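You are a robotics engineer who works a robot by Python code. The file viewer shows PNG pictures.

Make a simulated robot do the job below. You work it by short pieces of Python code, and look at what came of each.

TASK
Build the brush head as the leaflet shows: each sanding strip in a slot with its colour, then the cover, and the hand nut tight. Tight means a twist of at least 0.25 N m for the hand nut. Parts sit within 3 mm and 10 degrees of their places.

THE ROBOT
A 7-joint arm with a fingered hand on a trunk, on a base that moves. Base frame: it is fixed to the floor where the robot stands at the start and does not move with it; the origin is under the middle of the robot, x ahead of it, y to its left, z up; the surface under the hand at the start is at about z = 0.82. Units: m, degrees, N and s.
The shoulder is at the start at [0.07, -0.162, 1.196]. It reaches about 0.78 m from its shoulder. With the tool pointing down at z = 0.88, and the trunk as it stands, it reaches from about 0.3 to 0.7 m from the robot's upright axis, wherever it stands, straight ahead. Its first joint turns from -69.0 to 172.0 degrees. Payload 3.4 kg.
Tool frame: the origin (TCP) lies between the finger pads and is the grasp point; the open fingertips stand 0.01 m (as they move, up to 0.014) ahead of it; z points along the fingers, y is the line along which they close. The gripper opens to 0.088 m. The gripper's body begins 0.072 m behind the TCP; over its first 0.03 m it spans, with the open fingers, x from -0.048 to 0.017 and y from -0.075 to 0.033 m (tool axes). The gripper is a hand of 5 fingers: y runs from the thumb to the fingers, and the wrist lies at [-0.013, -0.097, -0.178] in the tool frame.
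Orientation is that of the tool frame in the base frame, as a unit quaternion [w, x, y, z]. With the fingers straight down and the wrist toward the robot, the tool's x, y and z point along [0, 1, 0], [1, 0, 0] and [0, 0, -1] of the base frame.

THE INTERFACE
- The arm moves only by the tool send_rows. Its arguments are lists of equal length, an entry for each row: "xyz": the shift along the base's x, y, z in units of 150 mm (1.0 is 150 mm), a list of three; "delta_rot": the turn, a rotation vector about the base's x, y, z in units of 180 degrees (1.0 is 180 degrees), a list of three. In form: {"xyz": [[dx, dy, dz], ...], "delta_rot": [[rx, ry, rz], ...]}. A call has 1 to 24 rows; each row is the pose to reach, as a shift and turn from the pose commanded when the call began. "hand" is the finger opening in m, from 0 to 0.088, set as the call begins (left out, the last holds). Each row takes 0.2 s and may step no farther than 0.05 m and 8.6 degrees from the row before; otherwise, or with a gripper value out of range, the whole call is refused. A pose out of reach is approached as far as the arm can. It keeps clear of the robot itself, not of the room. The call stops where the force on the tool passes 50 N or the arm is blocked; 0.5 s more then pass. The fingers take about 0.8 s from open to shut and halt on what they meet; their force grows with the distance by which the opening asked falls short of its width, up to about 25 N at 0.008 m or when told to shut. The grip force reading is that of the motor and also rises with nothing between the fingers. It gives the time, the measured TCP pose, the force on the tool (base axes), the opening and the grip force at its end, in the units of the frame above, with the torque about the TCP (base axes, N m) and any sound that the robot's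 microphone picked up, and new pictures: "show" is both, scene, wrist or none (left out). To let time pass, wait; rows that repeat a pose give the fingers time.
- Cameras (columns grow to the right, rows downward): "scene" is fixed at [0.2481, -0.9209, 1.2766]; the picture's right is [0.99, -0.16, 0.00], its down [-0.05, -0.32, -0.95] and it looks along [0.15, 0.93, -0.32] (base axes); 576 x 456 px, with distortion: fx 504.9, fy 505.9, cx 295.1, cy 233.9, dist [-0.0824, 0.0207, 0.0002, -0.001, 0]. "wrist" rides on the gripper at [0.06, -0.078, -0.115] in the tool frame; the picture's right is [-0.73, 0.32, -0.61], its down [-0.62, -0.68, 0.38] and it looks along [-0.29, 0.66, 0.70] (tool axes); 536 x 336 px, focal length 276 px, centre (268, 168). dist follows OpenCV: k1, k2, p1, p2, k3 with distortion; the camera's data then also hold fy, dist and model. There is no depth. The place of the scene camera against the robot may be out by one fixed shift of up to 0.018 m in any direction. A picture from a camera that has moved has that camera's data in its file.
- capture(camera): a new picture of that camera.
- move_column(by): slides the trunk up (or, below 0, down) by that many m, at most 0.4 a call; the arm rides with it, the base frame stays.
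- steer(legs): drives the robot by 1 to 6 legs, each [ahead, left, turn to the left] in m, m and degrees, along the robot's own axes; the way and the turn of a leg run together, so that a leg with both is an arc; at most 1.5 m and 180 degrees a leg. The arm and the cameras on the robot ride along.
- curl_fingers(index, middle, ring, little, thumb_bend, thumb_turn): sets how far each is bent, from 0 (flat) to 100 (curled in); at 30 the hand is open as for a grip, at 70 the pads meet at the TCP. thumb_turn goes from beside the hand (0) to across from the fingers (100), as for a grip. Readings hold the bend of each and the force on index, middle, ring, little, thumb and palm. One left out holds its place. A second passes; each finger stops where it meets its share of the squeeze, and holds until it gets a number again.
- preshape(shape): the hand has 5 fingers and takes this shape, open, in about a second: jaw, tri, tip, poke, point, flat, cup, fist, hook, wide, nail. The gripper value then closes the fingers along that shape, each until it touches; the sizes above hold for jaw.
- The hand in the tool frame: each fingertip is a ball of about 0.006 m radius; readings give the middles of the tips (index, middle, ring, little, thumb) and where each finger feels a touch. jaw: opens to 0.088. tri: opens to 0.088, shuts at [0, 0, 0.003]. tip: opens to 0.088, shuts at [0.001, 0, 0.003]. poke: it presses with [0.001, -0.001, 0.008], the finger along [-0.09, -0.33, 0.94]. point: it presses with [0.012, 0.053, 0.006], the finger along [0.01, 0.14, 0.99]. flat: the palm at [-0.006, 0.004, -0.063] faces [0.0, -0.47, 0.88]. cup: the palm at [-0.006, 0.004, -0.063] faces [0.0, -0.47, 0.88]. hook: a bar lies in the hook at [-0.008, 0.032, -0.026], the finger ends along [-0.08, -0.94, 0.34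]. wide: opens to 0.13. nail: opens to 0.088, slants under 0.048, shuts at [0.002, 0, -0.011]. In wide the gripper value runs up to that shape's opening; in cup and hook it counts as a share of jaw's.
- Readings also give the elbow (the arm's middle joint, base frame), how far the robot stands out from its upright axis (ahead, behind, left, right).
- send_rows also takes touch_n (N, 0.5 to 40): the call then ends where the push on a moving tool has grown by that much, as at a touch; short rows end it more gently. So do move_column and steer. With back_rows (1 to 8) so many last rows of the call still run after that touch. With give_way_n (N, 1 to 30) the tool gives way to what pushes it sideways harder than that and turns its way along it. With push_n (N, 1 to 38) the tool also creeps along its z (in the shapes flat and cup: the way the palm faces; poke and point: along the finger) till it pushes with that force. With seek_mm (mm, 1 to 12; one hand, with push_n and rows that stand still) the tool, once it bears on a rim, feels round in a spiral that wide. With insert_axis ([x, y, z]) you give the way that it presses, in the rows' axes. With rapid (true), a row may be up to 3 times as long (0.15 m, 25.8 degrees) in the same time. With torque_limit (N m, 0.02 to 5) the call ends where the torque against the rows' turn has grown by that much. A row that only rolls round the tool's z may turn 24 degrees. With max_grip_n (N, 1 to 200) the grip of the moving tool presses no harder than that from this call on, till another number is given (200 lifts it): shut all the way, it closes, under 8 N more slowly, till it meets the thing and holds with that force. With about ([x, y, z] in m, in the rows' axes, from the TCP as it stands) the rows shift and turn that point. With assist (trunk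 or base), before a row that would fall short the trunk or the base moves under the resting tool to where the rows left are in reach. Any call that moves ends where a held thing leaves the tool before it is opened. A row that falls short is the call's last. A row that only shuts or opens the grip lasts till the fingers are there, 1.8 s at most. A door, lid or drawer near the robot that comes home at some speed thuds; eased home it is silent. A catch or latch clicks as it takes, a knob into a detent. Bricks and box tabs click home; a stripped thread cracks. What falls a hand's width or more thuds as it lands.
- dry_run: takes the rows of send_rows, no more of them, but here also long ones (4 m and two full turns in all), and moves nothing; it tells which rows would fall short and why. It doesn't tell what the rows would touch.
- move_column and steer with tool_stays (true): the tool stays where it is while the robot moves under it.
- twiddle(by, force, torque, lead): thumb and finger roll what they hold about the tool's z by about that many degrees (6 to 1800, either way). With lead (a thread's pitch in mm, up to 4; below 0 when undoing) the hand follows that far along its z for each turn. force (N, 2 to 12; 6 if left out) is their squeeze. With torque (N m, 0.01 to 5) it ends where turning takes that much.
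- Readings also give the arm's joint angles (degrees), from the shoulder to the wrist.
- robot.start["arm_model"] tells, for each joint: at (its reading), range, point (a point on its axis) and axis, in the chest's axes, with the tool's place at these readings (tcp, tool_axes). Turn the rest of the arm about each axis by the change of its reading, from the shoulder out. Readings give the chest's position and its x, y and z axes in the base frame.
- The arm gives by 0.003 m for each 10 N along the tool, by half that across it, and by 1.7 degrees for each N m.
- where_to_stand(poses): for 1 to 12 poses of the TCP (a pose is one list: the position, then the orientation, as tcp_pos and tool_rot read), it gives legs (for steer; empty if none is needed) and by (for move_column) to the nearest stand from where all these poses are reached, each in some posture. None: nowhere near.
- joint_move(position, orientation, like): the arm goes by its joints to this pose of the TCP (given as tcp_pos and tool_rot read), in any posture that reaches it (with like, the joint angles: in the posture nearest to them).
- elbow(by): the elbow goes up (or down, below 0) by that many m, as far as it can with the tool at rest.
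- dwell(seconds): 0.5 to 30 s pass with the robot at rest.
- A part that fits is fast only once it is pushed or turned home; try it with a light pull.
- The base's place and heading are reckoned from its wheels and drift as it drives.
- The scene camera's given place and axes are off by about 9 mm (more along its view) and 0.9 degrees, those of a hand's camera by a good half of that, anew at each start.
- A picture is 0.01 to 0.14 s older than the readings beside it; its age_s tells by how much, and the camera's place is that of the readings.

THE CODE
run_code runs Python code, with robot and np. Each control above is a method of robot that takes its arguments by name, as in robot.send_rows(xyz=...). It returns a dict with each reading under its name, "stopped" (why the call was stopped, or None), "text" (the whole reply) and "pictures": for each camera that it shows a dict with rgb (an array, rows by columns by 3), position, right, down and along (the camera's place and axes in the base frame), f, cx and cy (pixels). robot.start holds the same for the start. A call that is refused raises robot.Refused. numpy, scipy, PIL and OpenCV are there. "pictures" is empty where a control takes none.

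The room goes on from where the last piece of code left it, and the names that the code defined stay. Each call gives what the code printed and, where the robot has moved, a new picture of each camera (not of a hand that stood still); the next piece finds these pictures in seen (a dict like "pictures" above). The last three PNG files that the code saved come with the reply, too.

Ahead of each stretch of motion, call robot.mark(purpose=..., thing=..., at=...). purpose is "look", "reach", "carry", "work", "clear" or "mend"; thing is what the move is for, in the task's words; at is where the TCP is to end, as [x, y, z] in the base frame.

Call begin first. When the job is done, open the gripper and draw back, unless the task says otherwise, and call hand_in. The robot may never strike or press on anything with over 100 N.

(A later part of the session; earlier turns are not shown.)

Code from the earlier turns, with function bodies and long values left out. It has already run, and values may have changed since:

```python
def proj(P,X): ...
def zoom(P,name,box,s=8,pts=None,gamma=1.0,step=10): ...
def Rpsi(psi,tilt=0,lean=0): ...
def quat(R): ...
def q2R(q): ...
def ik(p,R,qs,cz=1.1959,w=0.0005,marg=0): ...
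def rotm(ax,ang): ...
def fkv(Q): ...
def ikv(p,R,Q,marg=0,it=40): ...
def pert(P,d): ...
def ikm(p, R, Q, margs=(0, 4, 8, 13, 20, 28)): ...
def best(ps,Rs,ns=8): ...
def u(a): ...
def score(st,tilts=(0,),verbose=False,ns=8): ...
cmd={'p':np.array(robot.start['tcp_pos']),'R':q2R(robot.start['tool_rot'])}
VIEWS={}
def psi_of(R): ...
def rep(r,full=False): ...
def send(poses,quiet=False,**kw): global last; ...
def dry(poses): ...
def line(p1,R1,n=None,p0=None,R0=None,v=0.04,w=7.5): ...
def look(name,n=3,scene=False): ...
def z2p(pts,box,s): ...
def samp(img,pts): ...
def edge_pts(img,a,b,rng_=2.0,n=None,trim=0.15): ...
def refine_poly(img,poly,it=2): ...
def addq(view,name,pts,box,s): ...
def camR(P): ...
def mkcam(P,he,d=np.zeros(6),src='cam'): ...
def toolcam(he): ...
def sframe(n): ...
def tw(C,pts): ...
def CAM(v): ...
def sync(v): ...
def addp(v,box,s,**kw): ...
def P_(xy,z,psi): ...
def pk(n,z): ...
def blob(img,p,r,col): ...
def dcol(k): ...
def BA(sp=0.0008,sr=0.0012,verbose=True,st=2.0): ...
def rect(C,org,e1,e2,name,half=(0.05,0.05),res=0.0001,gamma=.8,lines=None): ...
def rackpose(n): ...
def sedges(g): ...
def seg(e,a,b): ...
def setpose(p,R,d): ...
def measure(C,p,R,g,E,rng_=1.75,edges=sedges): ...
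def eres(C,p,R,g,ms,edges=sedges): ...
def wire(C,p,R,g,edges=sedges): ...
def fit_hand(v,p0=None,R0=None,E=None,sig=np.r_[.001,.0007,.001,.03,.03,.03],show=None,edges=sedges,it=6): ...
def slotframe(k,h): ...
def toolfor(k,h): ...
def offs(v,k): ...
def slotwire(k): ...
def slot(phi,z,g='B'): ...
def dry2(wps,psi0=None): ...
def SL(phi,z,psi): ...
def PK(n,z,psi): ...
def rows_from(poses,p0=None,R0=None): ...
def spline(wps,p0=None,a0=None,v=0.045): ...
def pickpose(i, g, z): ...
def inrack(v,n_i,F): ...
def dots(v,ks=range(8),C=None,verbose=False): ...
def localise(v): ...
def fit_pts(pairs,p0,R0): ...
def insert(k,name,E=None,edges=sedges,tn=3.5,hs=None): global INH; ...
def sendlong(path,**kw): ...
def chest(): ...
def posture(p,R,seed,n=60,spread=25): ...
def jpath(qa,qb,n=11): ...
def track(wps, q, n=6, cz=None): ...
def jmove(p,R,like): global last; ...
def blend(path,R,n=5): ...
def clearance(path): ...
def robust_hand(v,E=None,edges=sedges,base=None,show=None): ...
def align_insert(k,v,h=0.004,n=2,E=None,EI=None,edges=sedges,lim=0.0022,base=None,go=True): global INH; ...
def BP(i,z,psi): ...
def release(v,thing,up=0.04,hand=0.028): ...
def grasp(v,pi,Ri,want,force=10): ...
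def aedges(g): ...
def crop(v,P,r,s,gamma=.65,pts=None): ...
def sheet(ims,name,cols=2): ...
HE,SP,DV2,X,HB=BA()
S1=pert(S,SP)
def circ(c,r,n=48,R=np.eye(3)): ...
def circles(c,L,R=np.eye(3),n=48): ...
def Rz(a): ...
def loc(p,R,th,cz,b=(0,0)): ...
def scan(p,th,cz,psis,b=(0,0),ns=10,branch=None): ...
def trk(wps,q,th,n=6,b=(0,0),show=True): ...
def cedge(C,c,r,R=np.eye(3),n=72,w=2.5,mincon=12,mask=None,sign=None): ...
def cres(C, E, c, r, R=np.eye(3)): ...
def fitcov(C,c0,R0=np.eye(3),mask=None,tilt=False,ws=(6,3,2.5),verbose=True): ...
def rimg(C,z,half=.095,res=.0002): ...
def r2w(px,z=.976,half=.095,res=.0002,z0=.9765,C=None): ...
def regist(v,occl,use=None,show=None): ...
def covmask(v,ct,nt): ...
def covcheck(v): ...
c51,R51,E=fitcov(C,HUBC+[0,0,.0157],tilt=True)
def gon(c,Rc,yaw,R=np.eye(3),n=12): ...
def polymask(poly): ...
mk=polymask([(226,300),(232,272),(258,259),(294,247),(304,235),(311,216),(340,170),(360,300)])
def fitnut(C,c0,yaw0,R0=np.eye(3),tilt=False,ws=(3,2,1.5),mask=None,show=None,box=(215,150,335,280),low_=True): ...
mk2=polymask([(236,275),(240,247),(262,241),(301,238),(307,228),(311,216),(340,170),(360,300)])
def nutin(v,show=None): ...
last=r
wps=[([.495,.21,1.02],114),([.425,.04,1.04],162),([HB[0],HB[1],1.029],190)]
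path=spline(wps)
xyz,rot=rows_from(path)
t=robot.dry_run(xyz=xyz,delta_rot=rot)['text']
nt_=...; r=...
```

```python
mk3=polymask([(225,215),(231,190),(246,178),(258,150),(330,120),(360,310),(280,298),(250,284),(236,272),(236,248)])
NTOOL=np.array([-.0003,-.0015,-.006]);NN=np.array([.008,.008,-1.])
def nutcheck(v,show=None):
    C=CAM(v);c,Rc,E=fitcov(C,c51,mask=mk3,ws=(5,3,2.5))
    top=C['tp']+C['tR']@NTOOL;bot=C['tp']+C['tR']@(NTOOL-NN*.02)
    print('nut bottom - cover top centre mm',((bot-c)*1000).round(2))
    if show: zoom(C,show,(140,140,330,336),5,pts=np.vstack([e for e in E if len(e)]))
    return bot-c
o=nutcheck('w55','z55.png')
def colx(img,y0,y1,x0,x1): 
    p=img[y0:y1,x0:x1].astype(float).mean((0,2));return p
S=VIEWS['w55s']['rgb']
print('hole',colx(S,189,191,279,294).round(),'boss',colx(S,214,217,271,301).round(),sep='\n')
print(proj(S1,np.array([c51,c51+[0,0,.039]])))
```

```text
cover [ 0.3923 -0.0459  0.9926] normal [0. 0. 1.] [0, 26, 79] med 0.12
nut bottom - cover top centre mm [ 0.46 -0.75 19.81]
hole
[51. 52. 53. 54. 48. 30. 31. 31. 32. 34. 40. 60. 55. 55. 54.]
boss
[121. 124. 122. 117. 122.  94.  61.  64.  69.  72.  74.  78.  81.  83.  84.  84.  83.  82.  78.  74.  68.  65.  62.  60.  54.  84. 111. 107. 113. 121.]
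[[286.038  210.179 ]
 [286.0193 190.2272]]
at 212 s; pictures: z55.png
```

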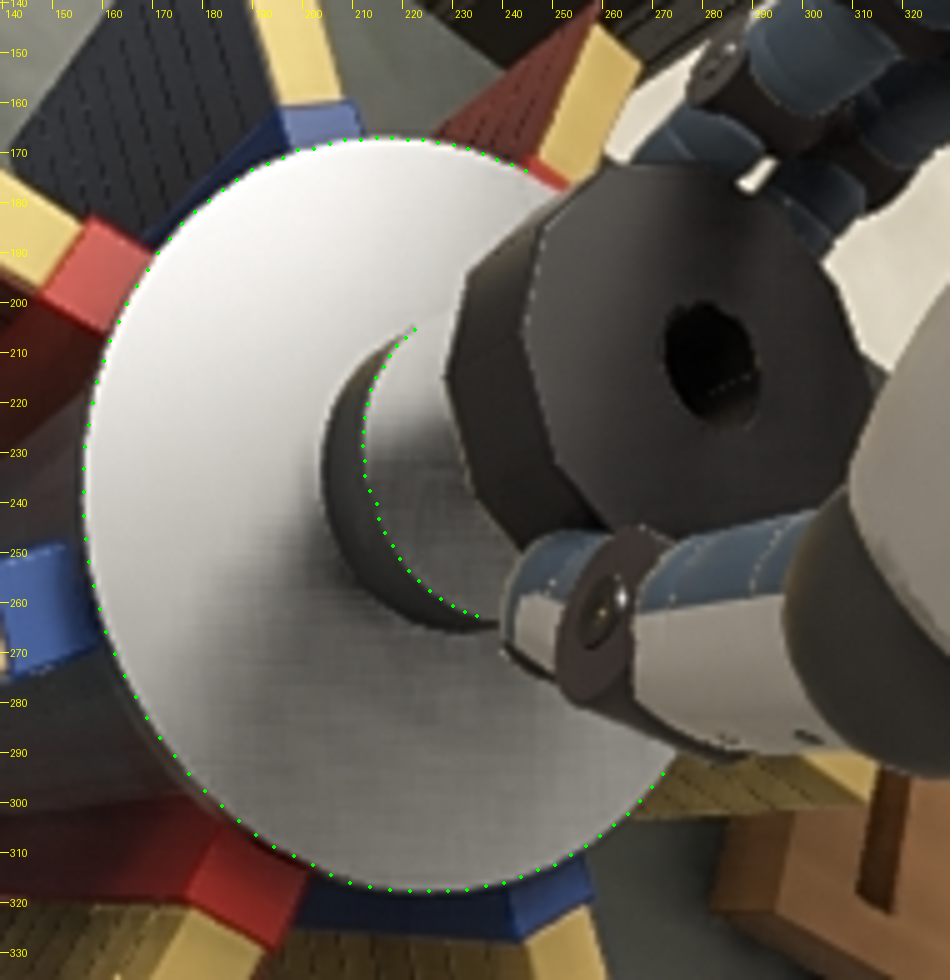

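```python
sync('w55');p0=cmd['p'].copy();R=Rpsi(190)
robot.mark(purpose='carry',thing='hand nut',at=[HB[0],HB[1],1.012])
d=np.r_[-o[:2],0]
r=send([(p0+d+[0,0,-.004],R),(p0+d+[0,0,-.007],R)])
look('w56',scene=True);o=nutcheck('w56')
```

```text
actual-cmd mm [-0.4 -1.3 -2.5] deg [-0.19  0.07 -0.02]
t 213.3 stop None p [0.3911, -0.0437, 1.0217] psi -170.0 z [ 0.    -0.003 -1.   ] F [0.6, -0.2, -0.3] T [0.01, 0.0, 0.01] w 0.0373 g 10.1 ff [4.9, 5.0, 0.0, 0.0, 9.8, 0.0] q [55.3, 84.2, -97.4, 110.0, 107.0, -69.8, -125.6]
cover [ 0.391  -0.0449  0.9931] normal [0. 0. 1.] [0, 24, 77] med 0.12
nut bottom - cover top centre mm [ 1.05  0.5  14.88]
at 213 s; pictures: scene, wrist
```

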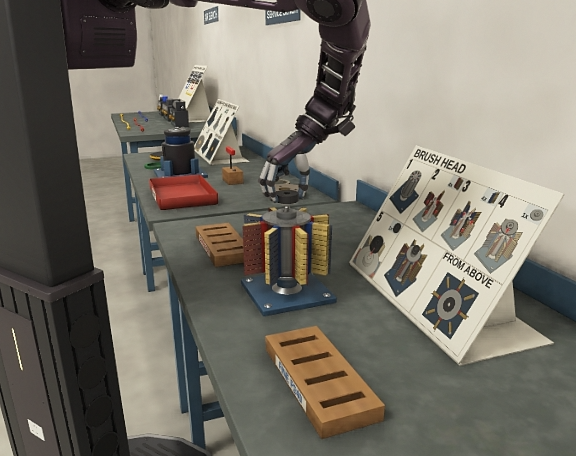

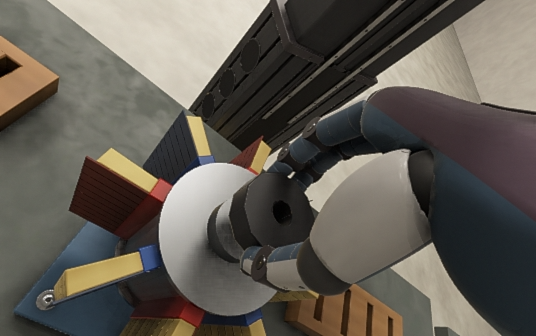

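```python
sync('w56');p0=cmd['p'].copy()
d=np.r_[-o[:2]*0.9,0]
r=send([(p0+d+[0,0,-dz],cmd['R']) for dz in (.002,.004,.006,.008,.010,.012,.014,.016)],touch_n=4.0)
print(r['text'])
look('w57',scene=True);o=nutcheck('w57','z57.png');nutin('w57')
zoom(VIEWS['w57s'],'z57s.png',(240,160,340,260),10)
```

```text
actual-cmd mm [-0.3  1.6  2.6] deg [-0.15  0.02 -0.12]
t 215.2 stop stopped in row 7: the force on the tool changed by as much as was asked; the commanded pose now lies on the row's line, as far along as the tool got p [0.3906, -0.0456, 1.0153] psi -170.0 z [-0.001 -0.004 -1.   ] F [0.6, -1.0, 0.5] T [-0.04, 0.01, 0.0] w 0.0373 g 10.0 ff [5.0, 4.8, 0.0, 0.1, 10.2, 0.0] q [54.3, 83.4, -97.7, 109.0, 106.7, -68.7, -126.1]
time_s: 215.2
tcp_pos: [0.3906, -0.0456, 1.0153]
tool_rot: [0.002, 0.766, -0.643, 0.001]
contact_force: [0.6, -1.0, 0.5]
wrist_torque: [-0.04, 0.01, 0.0]
gripper_width: 0.0373
grip_force: 10.0
shape: tri
bend: [54.0, 53.0, 100.0, 100.0, 53.0, 100.0]
finger forces: [5.0, 4.8, 0.0, 0.1, 10.2, 0.0]
fingertips: [[0.0071, 0.0233, 0.0033], [-0.0072, 0.0259, 0.0033], [-0.0208, -0.0049, -0.0552], [-0.0308, -0.0034, -0.0589], [0.0004, -0.0275, 0.0025]]
touch: [[0.0074, 0.0185, 0.0029], [-0.0068, 0.0216, 0.0035], -, -, [-0.0006, -0.0239, 0.0022]]
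joint angles: [54.3, 83.4, -97.7, 109.0, 106.7, -68.7, -126.1]
elbow: [0.4325, -0.2067, 1.3611]
joints allow a turn about the tool's z of: [170.0, -80.0]
trunk travel left (down, up): [-0.89, 0.05]
robot x, y, heading: [-0.0011, -0.003, 50.3]
stands out: [0.35, 0.261, 0.261, 0.53]
chest position: [0.0024, -0.0026, 1.4037]
chest axes: [[0.6419, 0.7667, 0.0001], [-0.7667, 0.6419, 0.0027], [0.002, -0.0018, 1.0]]
stopped in row 7: the force on the tool changed by as much as was asked; the commanded pose now lies on the row's line, as far along as the tool got
cover [ 0.3936 -0.0465  0.9932] normal [0. 0. 1.] [0, 14, 75] med 0.11
nut bottom - cover top centre mm [ 0.27 -0.54  7.06]
nut [ 0.3951 -0.0476  1.0215] n [-0.027  0.008  1.   ] yaw -2.1 h,rh 0.0129 0.0063 36 in tool [ 0.0004 -0.0027 -0.0072] [-0.009  0.028 -1.   ] [(0, 0, -0.3), (0, 1, 0.1), (1, 0, 0.0), (1, 1, -0.1), (2, 0, 0.0), (2, 1, 0.1), (7, 0, -0.0), (8, 0, 0.2), (9, 0, -0.2), (10, 0, 0.3), (11, 0, 0.4), (11, 1, -0.4)]
at 215 s; pictures: scene, wrist, z57.png, z57s.png
```

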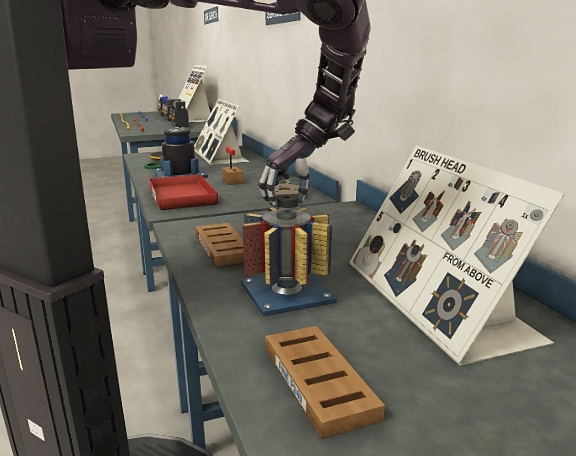

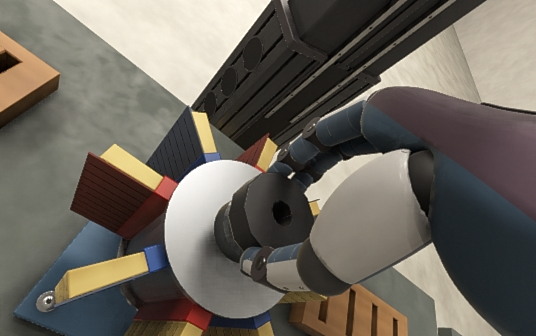

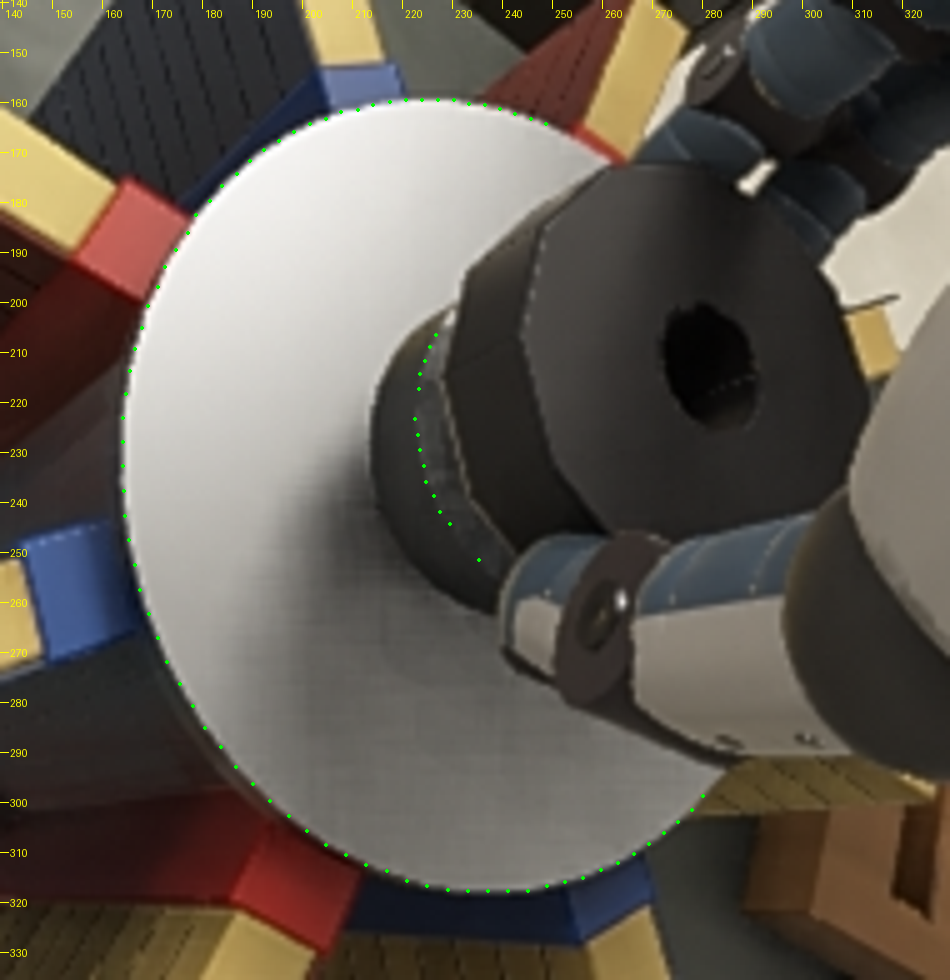

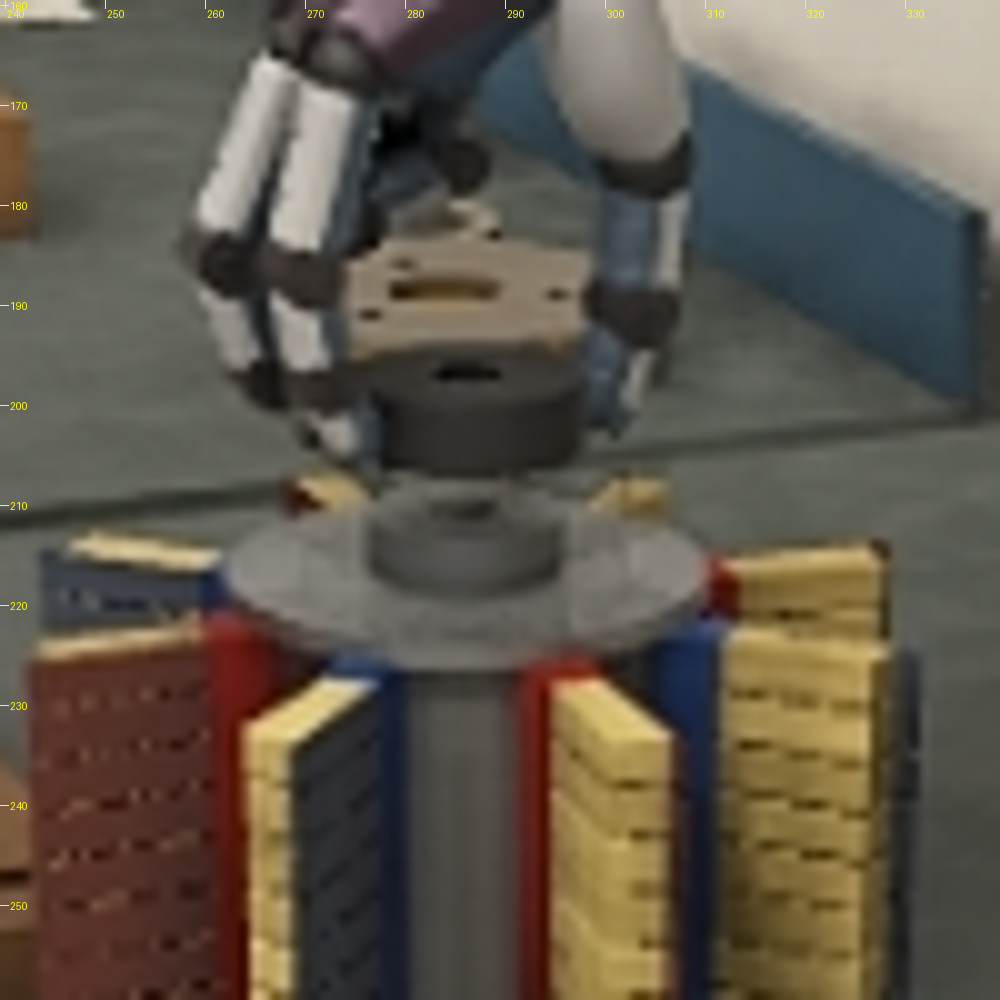

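```python
sync('w57');p0=cmd['p'].copy();R0=cmd['R'].copy()
ax=p0+R0@np.r_[NTOOL[:2],0]
def turnpath(p0,R0,ax,deg,n,dz=0):
    return [(ax+Rz(-deg*s)@(p0-ax)+[0,0,dz*s],Rz(-deg*s)@R0) for s in np.arange(1,n+1)/n]
path=turnpath(p0,R0,ax,110,13)
xyz,rot=rows_from(path);t=robot.dry_run(xyz=xyz,delta_rot=rot)['text'];print(t.split('\n')[0])
robot.mark(purpose='work',thing='hand nut',at=path[-1][0].tolist())
r=send(path,push_n=3.0,torque_limit=0.15)
print(r['text'])
look('w58',scene=True);o=nutcheck('w58','z58.png');nutin('w58')
zoom(VIEWS['w58s'],'z58s.png',(240,160,340,260),10)
```

```text
actual-cmd mm [ 1.7 -2.1 -1. ] deg [0.06 0.03 0.02]
every row is in reach
t 218.4 stop None p [0.3918, -0.0441, 1.0145] psi 80.1 z [-0.004 -0.004 -1.   ] F [0.6, 0.9, -1.0] T [-0.02, 0.0, 0.02] w 0.0379 g 10.1 ff [5.6, 5.0, 0.0, 0.1, 9.6, 0.0] q [66.9, 103.8, -130.3, 125.2, 160.3, 6.9, -105.3]
time_s: 218.4
tcp_pos: [0.3918, -0.0441, 1.0145]
tool_rot: [-0.002, 0.086, 0.996, -0.002]
contact_force: [0.6, 0.9, -1.0]
wrist_torque: [-0.02, 0.0, 0.02]
gripper_width: 0.0379
grip_force: 10.1
shape: tri
bend: [55.0, 52.0, 100.0, 100.0, 53.0, 100.0]
finger forces: [5.6, 5.0, 0.0, 0.1, 9.6, 0.0]
fingertips: [[0.0071, 0.0233, 0.0033], [-0.0077, 0.0252, 0.004], [-0.0208, -0.0049, -0.0552], [-0.0308, -0.0034, -0.0589], [-0.0001, -0.0256, 0.0026]]
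touch: [[0.0073, 0.0198, 0.0029], [-0.0057, 0.0223, 0.0029], -, -, [0.0003, -0.0219, 0.0023]]
joint angles: [66.9, 103.8, -130.3, 125.2, 160.3, 6.9, -105.3]
elbow: [0.3648, -0.2892, 1.4089]
joints allow a turn about the tool's z of: [60.0, -190.0]
trunk travel left (down, up): [-0.89, 0.05]
robot x, y, heading: [-0.0011, -0.003, 50.3]
stands out: [0.272, 0.261, 0.261, 0.537]
chest position: [0.0022, -0.0024, 1.4038]
chest axes: [[0.6419, 0.7668, 0.0001], [-0.7668, 0.6419, 0.0024], [0.0018, -0.0016, 1.0]]
cover [ 0.3922 -0.0446  0.9941] normal [0. 0. 1.] [0, 12, 71] med 0.13
nut bottom - cover top centre mm [ 0.08 -1.16  6.27]
nut [ 0.3915 -0.0462  1.022 ] n [0.012 0.021 1.   ] yaw 1.0 h,rh 0.0128 0.0062 36 in tool [ 0.0003 -0.0023 -0.0077] [-0.007  0.019 -1.   ] [(0, 1, -0.1), (1, 1, 0.0), (2, 1, 0.1), (7, 0, -0.4), (8, 0, 0.1), (9, 0, 0.3), (10, 0, -0.2), (11, 0, 0.4), (11, 1, -0.3)]
at 218 s; pictures: scene, wrist, z58.png, z58s.png
```

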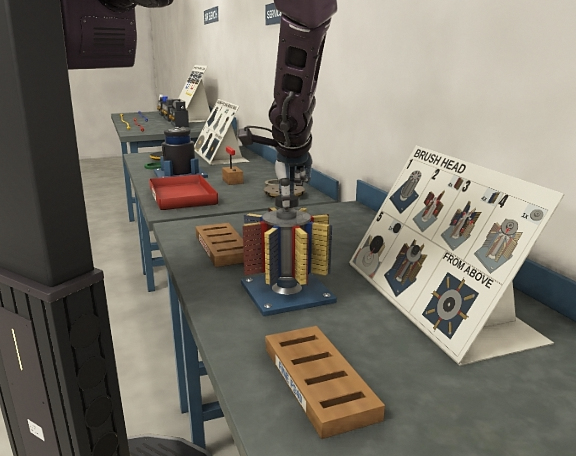

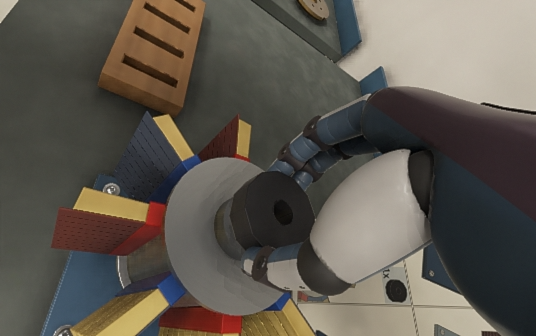

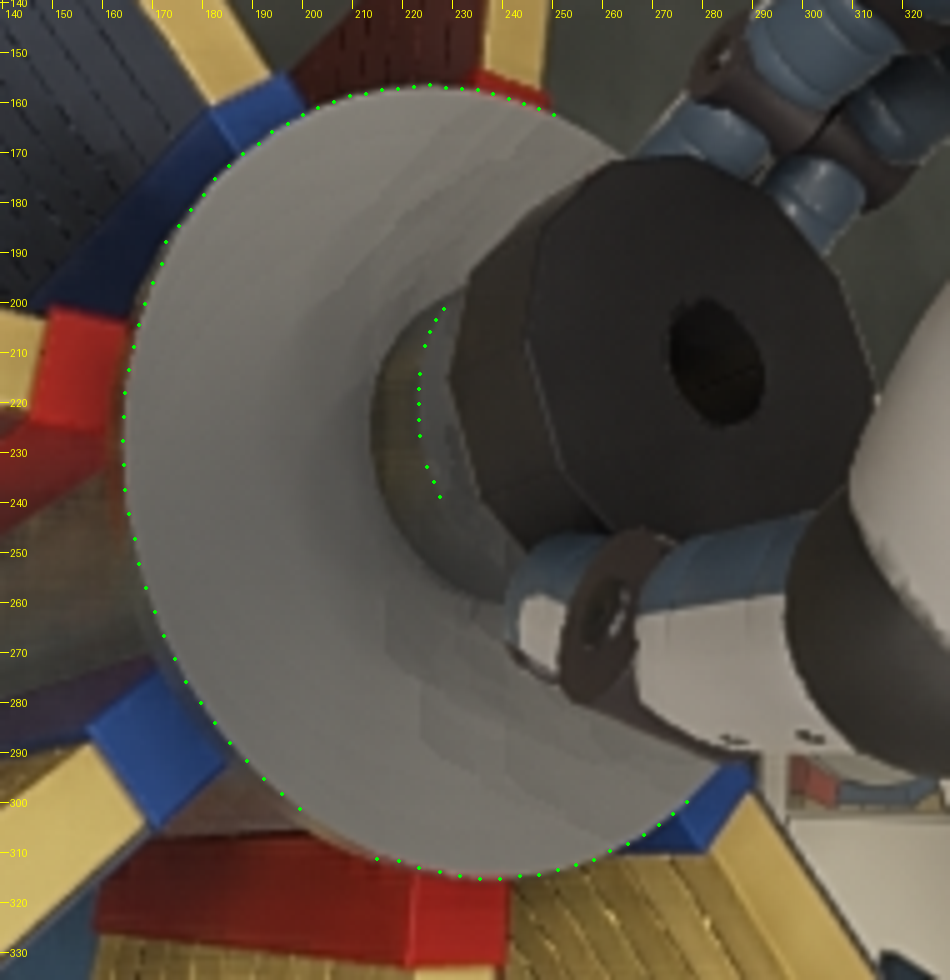

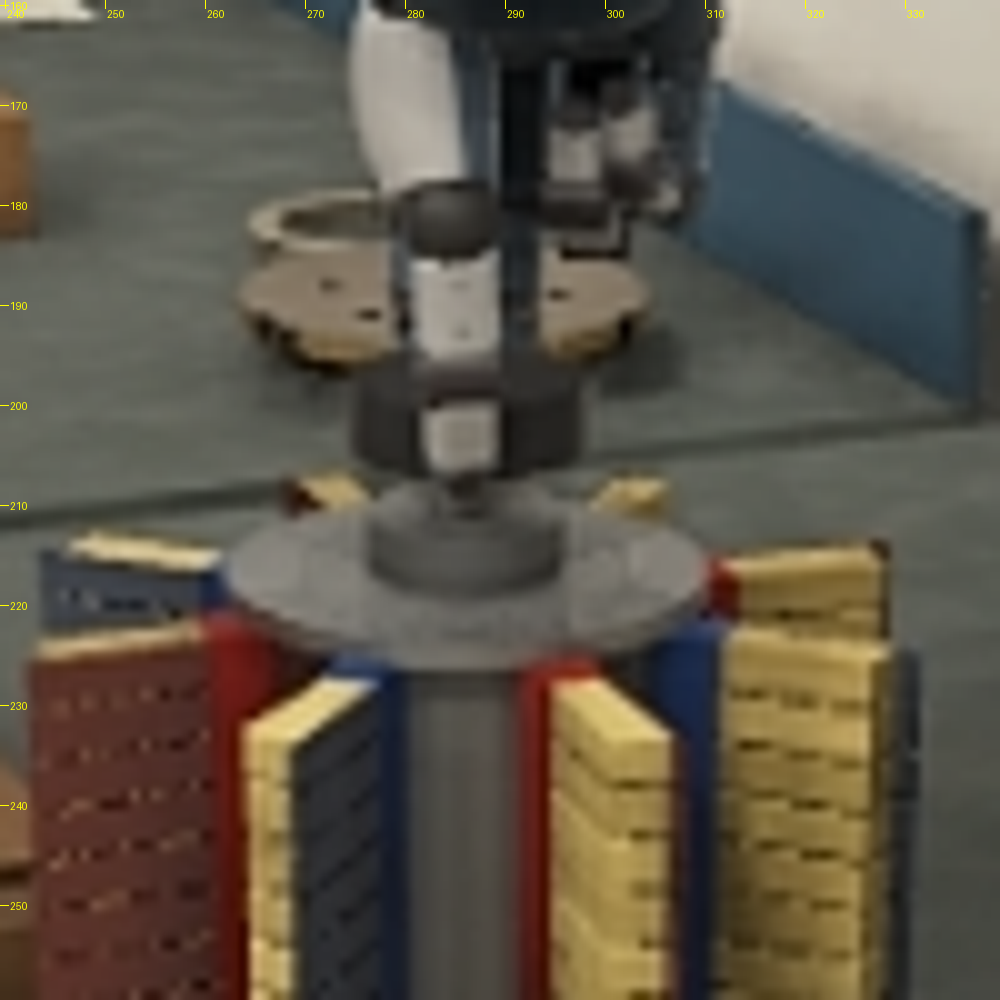

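```python
p=cmd['p'].copy()
for top in (230,260):
    dry2([(p,a) for a in list(np.linspace(80,top,8)[1:])+list(np.linspace(top,80,8)[1:])],80)
q=trk([(p,80,1.404,50)]+[(p,a,1.404,50) for a in (110,140,170,200,230,260,230,200,170,140,110,80)],last['joint angles'],50)
```

```text
every row is in reach
every row is in reach
[ 0.394 -0.046  1.014] 110 1.404 margin 10.0 [  52.   99. -111.  116.  142.  -18. -105.] elbow [ 0.39 -0.27  1.41] wrist [ 0.44 -0.13  1.19]
[ 0.394 -0.046  1.014] 140 1.404 margin 10.0 [  53.   94. -104.  110.  128.  -40. -111.] elbow [ 0.41 -0.25  1.4 ] wrist [ 0.48 -0.1   1.19]
[ 0.394 -0.046  1.014] 170 1.404 margin 10.0 [  55.   88. -101.  107.  116.  -59. -121.] elbow [ 0.42 -0.22  1.38] wrist [ 0.49 -0.05  1.19]
[ 0.394 -0.046  1.014] 200 1.404 margin 10.0 [  70.   81. -114.  109.  105.  -71. -132.] elbow [ 0.44 -0.19  1.37] wrist [ 0.48 -0.    1.19]
[ 0.394 -0.046  1.014] 230 1.404 margin 6.0 [  87.   72. -135.  114.   94.  -74. -142.] elbow [ 0.46 -0.15  1.38] wrist [0.45 0.04 1.19]
[ 0.394 -0.046  1.014] 260 1.404 margin 3.0 [  90.   65. -143.  122.   79.  -78. -150.] elbow [ 0.47 -0.11  1.38] wrist [0.4  0.05 1.19]
[ 0.394 -0.046  1.014] 230 1.404 margin 3.0 [  90.   71. -139.  114.   95.  -73. -143.] elbow [ 0.46 -0.14  1.38] wrist [0.45 0.04 1.19]
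[ 0.394 -0.046  1.014] 200 1.404 margin 6.0 [  88.   78. -136.  109.  108.  -66. -133.] elbow [ 0.45 -0.18  1.38] wrist [ 0.48 -0.    1.19]
[ 0.394 -0.046  1.014] 170 1.404 margin 10.0 [  88.   87. -135.  107.  118.  -57. -122.] elbow [ 0.43 -0.22  1.38] wrist [ 0.49 -0.05  1.19]
[ 0.394 -0.046  1.014] 140 1.404 margin 10.0 [  87.   96. -136.  110.  124.  -43. -108.] elbow [ 0.4  -0.26  1.38] wrist [ 0.48 -0.1   1.19]
[ 0.394 -0.046  1.014] 110 1.404 margin 10.0 [  84.  104. -136.  116.  123.  -24.  -89.] elbow [ 0.37 -0.29  1.39] wrist [ 0.44 -0.13  1.19]
[ 0.394 -0.046  1.014] 80 1.404 margin 10.0 [  48.  101. -115.  124.  125.    9.  -67.] elbow [ 0.38 -0.28  1.42] wrist [ 0.39 -0.14  1.19]
at 218 s; pictures: scene, wrist
```

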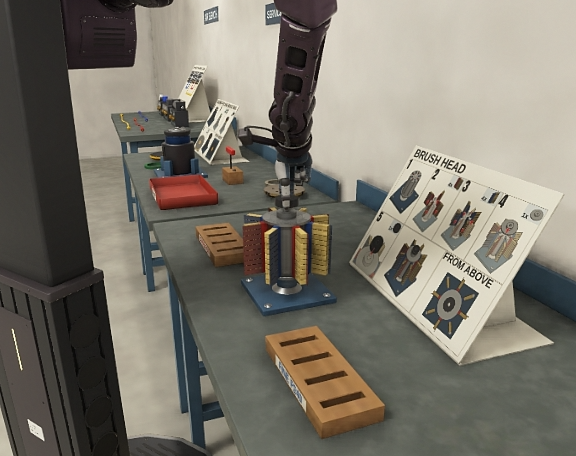

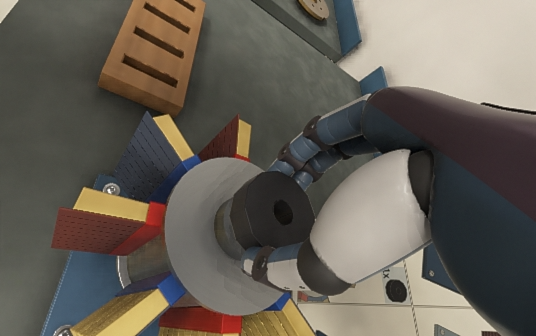

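```python
def rolls(deg,step=15.):
    n=int(np.ceil(abs(deg)/step+0.9));w=np.ones(n);w[0]=.6;w[-1]=.5;s=np.cumsum(w)/w.sum()
    return [(cmd['p'].copy(),Rz(deg*x)@cmd['R']) for x in s]
def back(deg=150,dz=0.):
    robot.mark(purpose='work',thing='hand nut',at=(cmd['p']+[0,0,dz]).tolist())
    p=cmd['p']+[0,0,dz];path=[(p,cmd['R'])]+[(p,Rr) for _,Rr in rolls(deg,17.)]
    return send(path,hand=0.060)
mk4=polymask([(222,215),(228,188),(246,174),(258,140),(330,110),(360,320),(280,318),(245,310),(226,300),(228,262)])
def centre(v,show=None):
    look(v,scene=True);C=CAM(v)
    c,Rc,E=fitcov(C,c51,mask=mk4,ws=(6,3,2.5),verbose=False)
    ct=C['tR'].T@(c-C['tp'])
    Rb=C['tR']@np.diag([1,-1,-1.]);n0=np.r_[c[:2],c[2]+NH]
    n,Rn,yw=fitnut(C,n0,0,Rb,mask=mk,show=show,ws=(4,2.5,1.5))
    nt=C['tR'].T@(n-C['tp'])
    print('cover in tool',(ct*1000).round(1),'nut in tool',(nt*1000).round(1),'nut top over boss %.2f'%((n[2]-c[2])*1000))
    return c,n,C
NH=.027
r=back(150,0.0005)
c,n,C=centre('w59','z59.png')
zoom(VIEWS['w59s'],'z59s.png',(240,160,340,260),10)
```

```text
t 221.9 stop None p [0.3919, -0.0438, 1.0147] psi -129.9 z [-0.001  0.004 -1.   ] F [-0.5, -0.1, 0.0] T [-0.01, 0.01, 0.03] w 0.0601 g 0.1 ff [0.0, 0.1, 0.0, 0.0, 0.0, 0.0] q [72.2, 75.2, -116.8, 115.4, 90.8, -80.4, -141.0]
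nut [ 0.3904 -0.0462  1.0176] n [-0.001 -0.004  1.   ] yaw 0.5 h,rh 0.014 0.0065 36 in tool [ 0.0007  0.0009 -0.0052] [-0.  0. -1.] [(0, 0, -0.5), (0, 1, -0.2), (1, 0, -0.1), (1, 1, -0.2), (2, 0, 0.1), (2, 1, 0.1), (3, 0, -0.2), (3, 1, 0.5), (7, 0, 0.1), (8, 0, -0.3), (9, 0, -0.3), (10, 0, 0.3), (11, 0, 1.1), (11, 1, 0.4)]
cover in tool [ 0.7 -0.2 19.9] nut in tool [ 0.7  0.9 -5.2] nut top over boss 25.19
at 222 s; pictures: scene, wrist, z59.png, z59s.png
```

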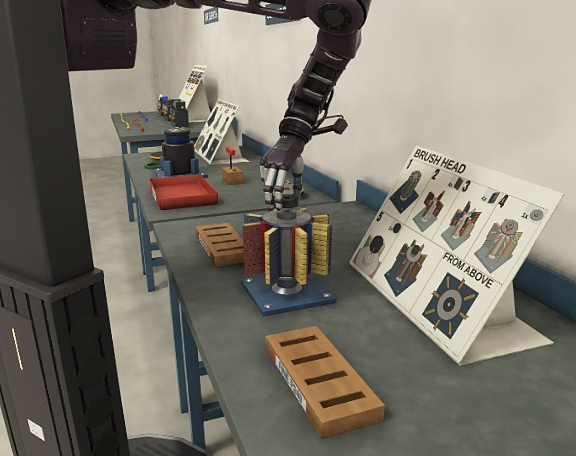

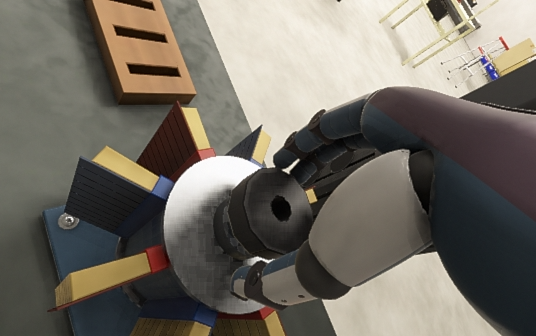

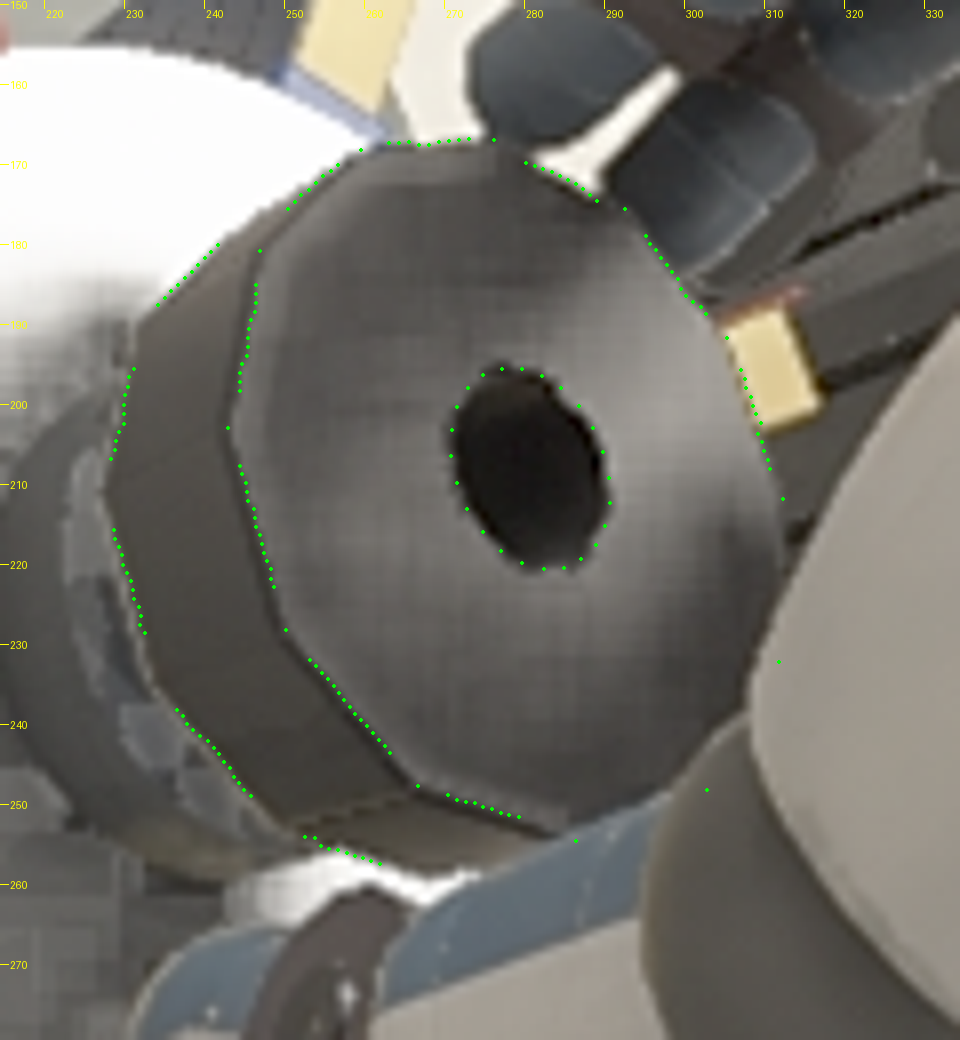

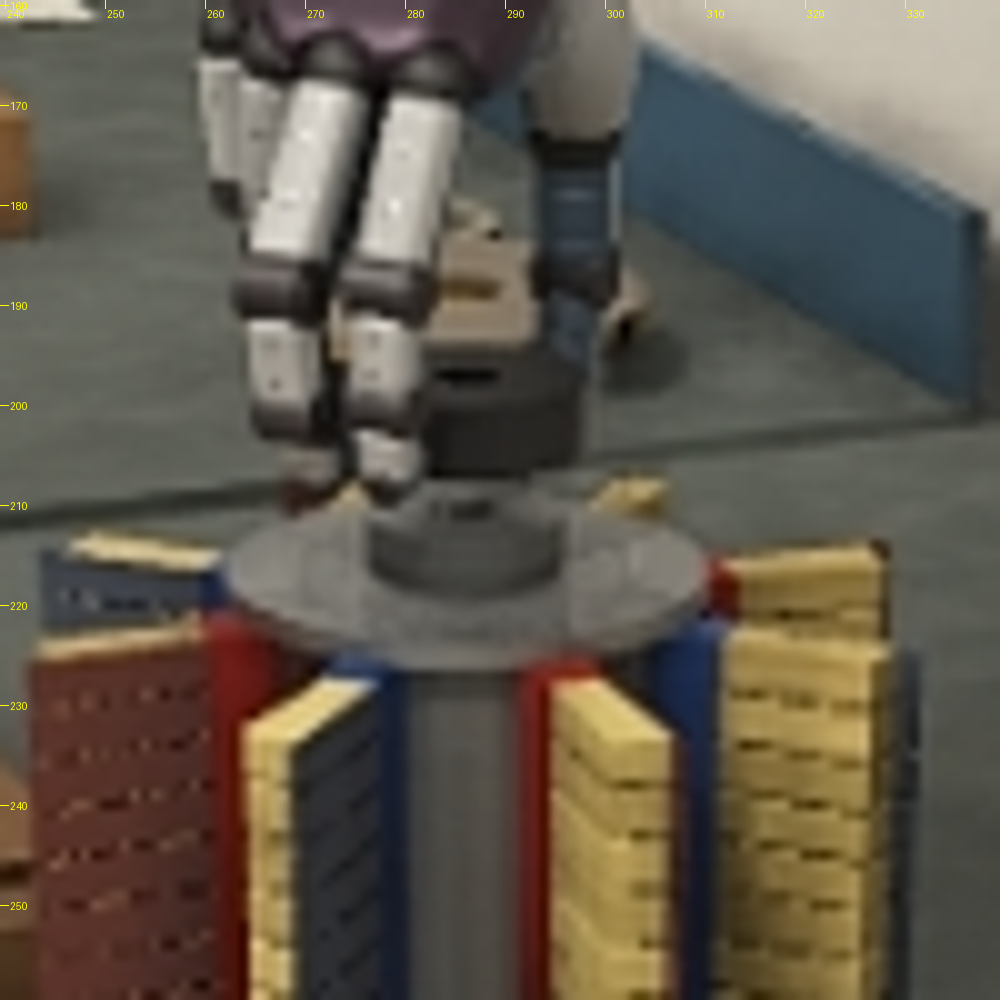

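```python
def holey(v):
    S=VIEWS[v+'s']['rgb'][190:206,284:289].astype(float).mean((1,2));k=3+S[3:12].argmin();w=np.maximum(np.median(S[k-3:k+4])-S[k-2:k+3],0);return 190+k-2+(w*np.arange(5)).sum()/w.sum()
def fwd(deg=150,grip=10,tl=0.2,step=15.):
    robot.mark(purpose='work',thing='hand nut',at=cmd['p'].tolist())
    r=send([(cmd['p'],cmd['R'])],hand=0.0,max_grip_n=grip)
    return send(rolls(-deg,step),torque_limit=tl)
TURN=110
r=fwd();print(r['text'].split('\n')[-1]);TURN+=150
look('w60',scene=True);o=nutcheck('w60');nutin('w60')
if not r['stopped']:
    r=back(150,-0.0005);c,n,C=centre('w61')
    print([(v,round(holey(v),2)) for v in ('w57','w59','w61')])
```

```text
t 223.7 stop None p [0.3913, -0.0442, 1.0146] psi -130.1 z [-0.001  0.003 -1.   ] F [-0.5, -1.6, 0.2] T [0.0, 0.01, -0.02] w 0.0373 g 9.8 ff [4.8, 5.2, 0.0, 0.0, 8.9, 0.1] q [72.0, 75.1, -116.7, 115.3, 90.9, -80.3, -140.8]
t 226.4 stop None p [0.3941, -0.045, 1.0129] psi 79.6 z [-0.002 -0.002 -1.   ] F [1.9, -0.4, -0.1] T [-0.01, 0.0, 0.1] w 0.0363 g 9.8 ff [4.3, 5.3, 0.0, 0.1, 9.4, 0.1] q [56.6, 102.0, -122.3, 125.1, 139.5, 9.0, -82.8]
chest axes: [[0.6419, 0.7668, -0.0002], [-0.7668, 0.6419, 0.0027], [0.0022, -0.0016, 1.0]]
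cover [ 0.3913 -0.0449  0.993 ] normal [0. 0. 1.] [0, 14, 71] med 0.11
nut bottom - cover top centre mm [ 1.89 -1.43  5.75]
nut [ 0.3911 -0.0459  1.0196] n [0.02  0.021 1.   ] yaw 4.5 h,rh 0.0133 0.0063 36 in tool [ 0.0017 -0.0017 -0.0068] [-0.013  0.021 -1.   ] [(0, 1, 0.0), (1, 0, -0.1), (1, 1, -0.0), (2, 1, 0.1), (7, 0, -0.1), (8, 0, 0.2), (9, 0, 0.2), (10, 0, -0.2), (11, 0, 0.4), (11, 1, -0.2)]
t 229.7 stop None p [0.3909, -0.0442, 1.0136] psi -130.0 z [-0.001  0.004 -1.   ] F [-0.5, -0.6, -0.4] T [0.04, 0.0, -0.02] w 0.0609 g 0.0 ff [0.1, 0.0, 0.0, 0.0, 0.0, 0.0] q [79.9, 73.6, -126.4, 115.2, 92.1, -77.2, -141.1]
nut [ 0.3914 -0.0454  1.0185] n [ 0.001 -0.007  1.   ] yaw 3.8 h,rh 0.0139 0.0066 36 in tool [ 0.0009  0.0009 -0.0053] [-0.  0. -1.] [(0, 0, -0.4), (0, 1, 0.0), (1, 0, 0.0), (1, 1, -0.1), (2, 0, 0.1), (2, 1, -0.0), (3, 0, -0.4), (3, 1, 0.4), (7, 0, 0.2), (8, 0, -0.1), (9, 0, -0.2), (10, 0, 0.2), (11, 0, 0.6), (11, 1, 0.2)]
cover in tool [ 0.8  0.2 19.6] nut in tool [ 0.9  0.9 -5.3] nut top over boss 24.82
[('w57', np.float64(196.65)), ('w59', np.float64(197.18)), ('w61', np.float64(197.47))]
at 230 s; pictures: scene, wrist
```

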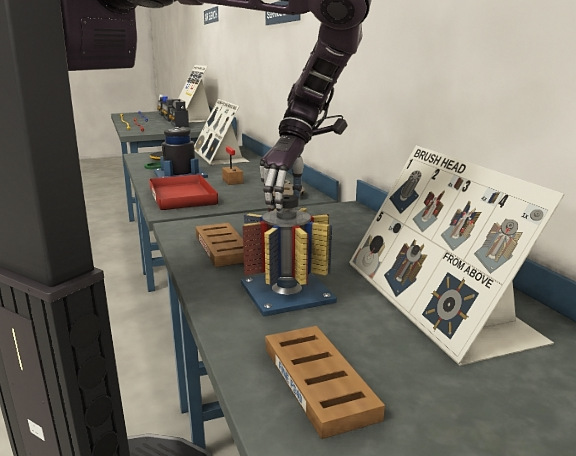

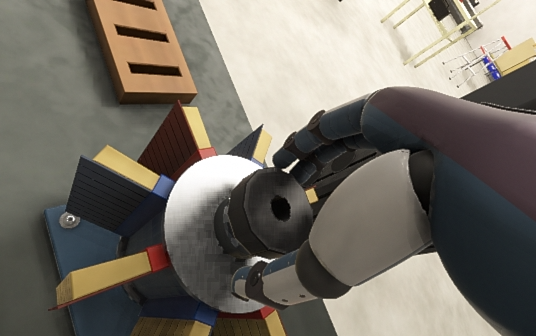

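```python
k=62
def cycle(dz=-0.0007,grip=10,tl=0.2):
    global k,TURN
    r=fwd(grip=grip,tl=tl)
    if r['stopped']: print(r['text']);return False
    TURN+=150
    look(f'w{k}');nutin(f'w{k}');k+=1
    if r['wrist_torque'][2]>0.2: return False
    r=back(150,dz);centre(f'w{k}');print('turned',TURN,'hole y',round(holey(f'w{k}'),2));k+=1
    return not r['stopped']
for i in range(2):
    if not cycle(): break
zoom(VIEWS[f'w{k-1}s'],'zs.png',(240,160,340,260),10)
```

```text
t 231.5 stop None p [0.3904, -0.0443, 1.0133] psi -130.1 z [-0.004  0.006 -1.   ] F [-1.0, -1.6, 0.3] T [-0.02, -0.02, -0.03] w 0.0362 g 9.9 ff [4.8, 5.8, 0.0, 0.0, 9.0, 0.0] q [79.7, 73.6, -126.3, 115.0, 92.4, -77.2, -141.2]
t 234.2 stop None p [0.3923, -0.0451, 1.0121] psi 79.8 z [-0.002  0.    -1.   ] F [0.3, 1.6, 0.4] T [0.01, -0.01, 0.05] w 0.0357 g 8.5 ff [4.9, 6.1, 0.1, 0.1, 8.0, 0.0] q [49.4, 102.2, -115.8, 125.9, 133.4, 9.7, -76.1]
nut [ 0.3908 -0.0467  1.0209] n [0.012 0.029 1.   ] yaw 7.5 h,rh 0.0126 0.0062 36 in tool [ 0.0012 -0.0023 -0.0079] [-0.004  0.03  -1.   ] [(0, 1, 0.0), (1, 1, 0.0), (7, 0, -0.3), (8, 0, 0.2), (9, 0, 0.2), (10, 0, -0.3), (11, 0, 0.2), (11, 1, -0.1)]
t 237.6 stop None p [0.3935, -0.0442, 1.0134] psi -129.6 z [-0.006  0.002 -1.   ] F [-0.7, 0.4, 0.1] T [0.01, 0.02, 0.01] w 0.0617 g 0.0 ff [0.0, 0.0, 0.1, 0.0, 0.1, 0.1] q [76.4, 74.3, -121.6, 114.9, 91.9, -79.3, -141.6]
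nut [ 0.3908 -0.0467  1.0171] n [ 0.005 -0.002  1.   ] yaw 8.0 h,rh 0.0142 0.0066 36 in tool [-0.0004  0.0023 -0.0052] [-0.  0. -1.] [(0, 0, -0.3), (0, 1, -0.1), (1, 0, -0.1), (1, 1, -0.2), (2, 0, 0.2), (2, 1, 0.2), (3, 0, -0.4), (3, 1, 0.5), (7, 0, 0.1), (8, 0, -0.2), (9, 0, -0.2), (10, 0, 0.2), (11, 0, 0.2), (11, 1, 0.5)]
cover in tool [-0.2  1.  18.4] nut in tool [-0.4  2.3 -5.2] nut top over boss 23.62
turned 410 hole y 197.78
t 239.1 stop None p [0.3917, -0.0432, 1.012] psi -130.0 z [-0.006  0.002 -1.   ] F [-1.6, -1.7, 0.3] T [-0.03, 0.02, 0.01] w 0.0377 g 10.2 ff [4.6, 4.5, 0.0, 0.0, 7.0, 0.0] q [76.4, 74.4, -121.6, 114.9, 92.0, -79.2, -141.5]
t 242.0 stop None p [0.3922, -0.0453, 1.0109] psi 79.8 z [ 0.002 -0.    -1.   ] F [1.5, -2.1, 0.3] T [-0.03, -0.01, 0.04] w 0.0358 g 10.1 ff [4.3, 4.7, 0.1, 0.1, 10.1, 0.1] q [43.3, 103.0, -109.9, 126.9, 131.4, 10.1, -73.5]
nut [ 0.3914 -0.0447  1.0184] n [0.026 0.008 1.   ] yaw 10.2 h,rh 0.0136 0.0064 36 in tool [ 0.0011 -0.0003 -0.0057] [-0.026  0.012 -1.   ] [(0, 1, 0.1), (1, 0, -0.1), (1, 1, -0.1), (2, 1, 0.1), (6, 0, -0.1), (7, 0, 0.1), (8, 0, 0.0), (9, 0, 0.0), (10, 0, 0.0), (11, 1, -0.1)]
t 245.3 stop None p [0.3931, -0.0438, 1.0111] psi -130.1 z [ 0.     0.006 -1.   ] F [-0.2, -0.5, -0.2] T [0.05, -0.04, -0.03] w 0.0618 g 0.1 ff [0.1, 0.2, 0.0, 0.1, 0.0, 0.0] q [73.2, 75.7, -116.6, 116.0, 91.3, -81.4, -140.9]
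nut [ 0.3912 -0.0461  1.0172] n [ 0.003 -0.004  1.   ] yaw 9.2 h,rh 0.0141 0.0066 36 in tool [ 0.0008  0.0021 -0.0051] [-0.  0. -1.] [(0, 0, -0.3), (0, 1, -0.0), (1, 0, -0.1), (1, 1, -0.2), (2, 0, 0.0), (2, 1, 0.1), (3, 0, -0.4), (3, 1, 0.5), (6, 0, -0.2), (7, 0, -0.0), (8, 0, -0.1), (9, 0, 0.1), (10, 0, 0.3), (11, 0, 1.1), (11, 1, 0.4)]
cover in tool [ 0.8  1.2 18.1] nut in tool [ 0.8  2.1 -5.1] nut top over boss 23.28
turned 560 hole y 198.26
at 245 s; pictures: scene, wrist, zs.png
```

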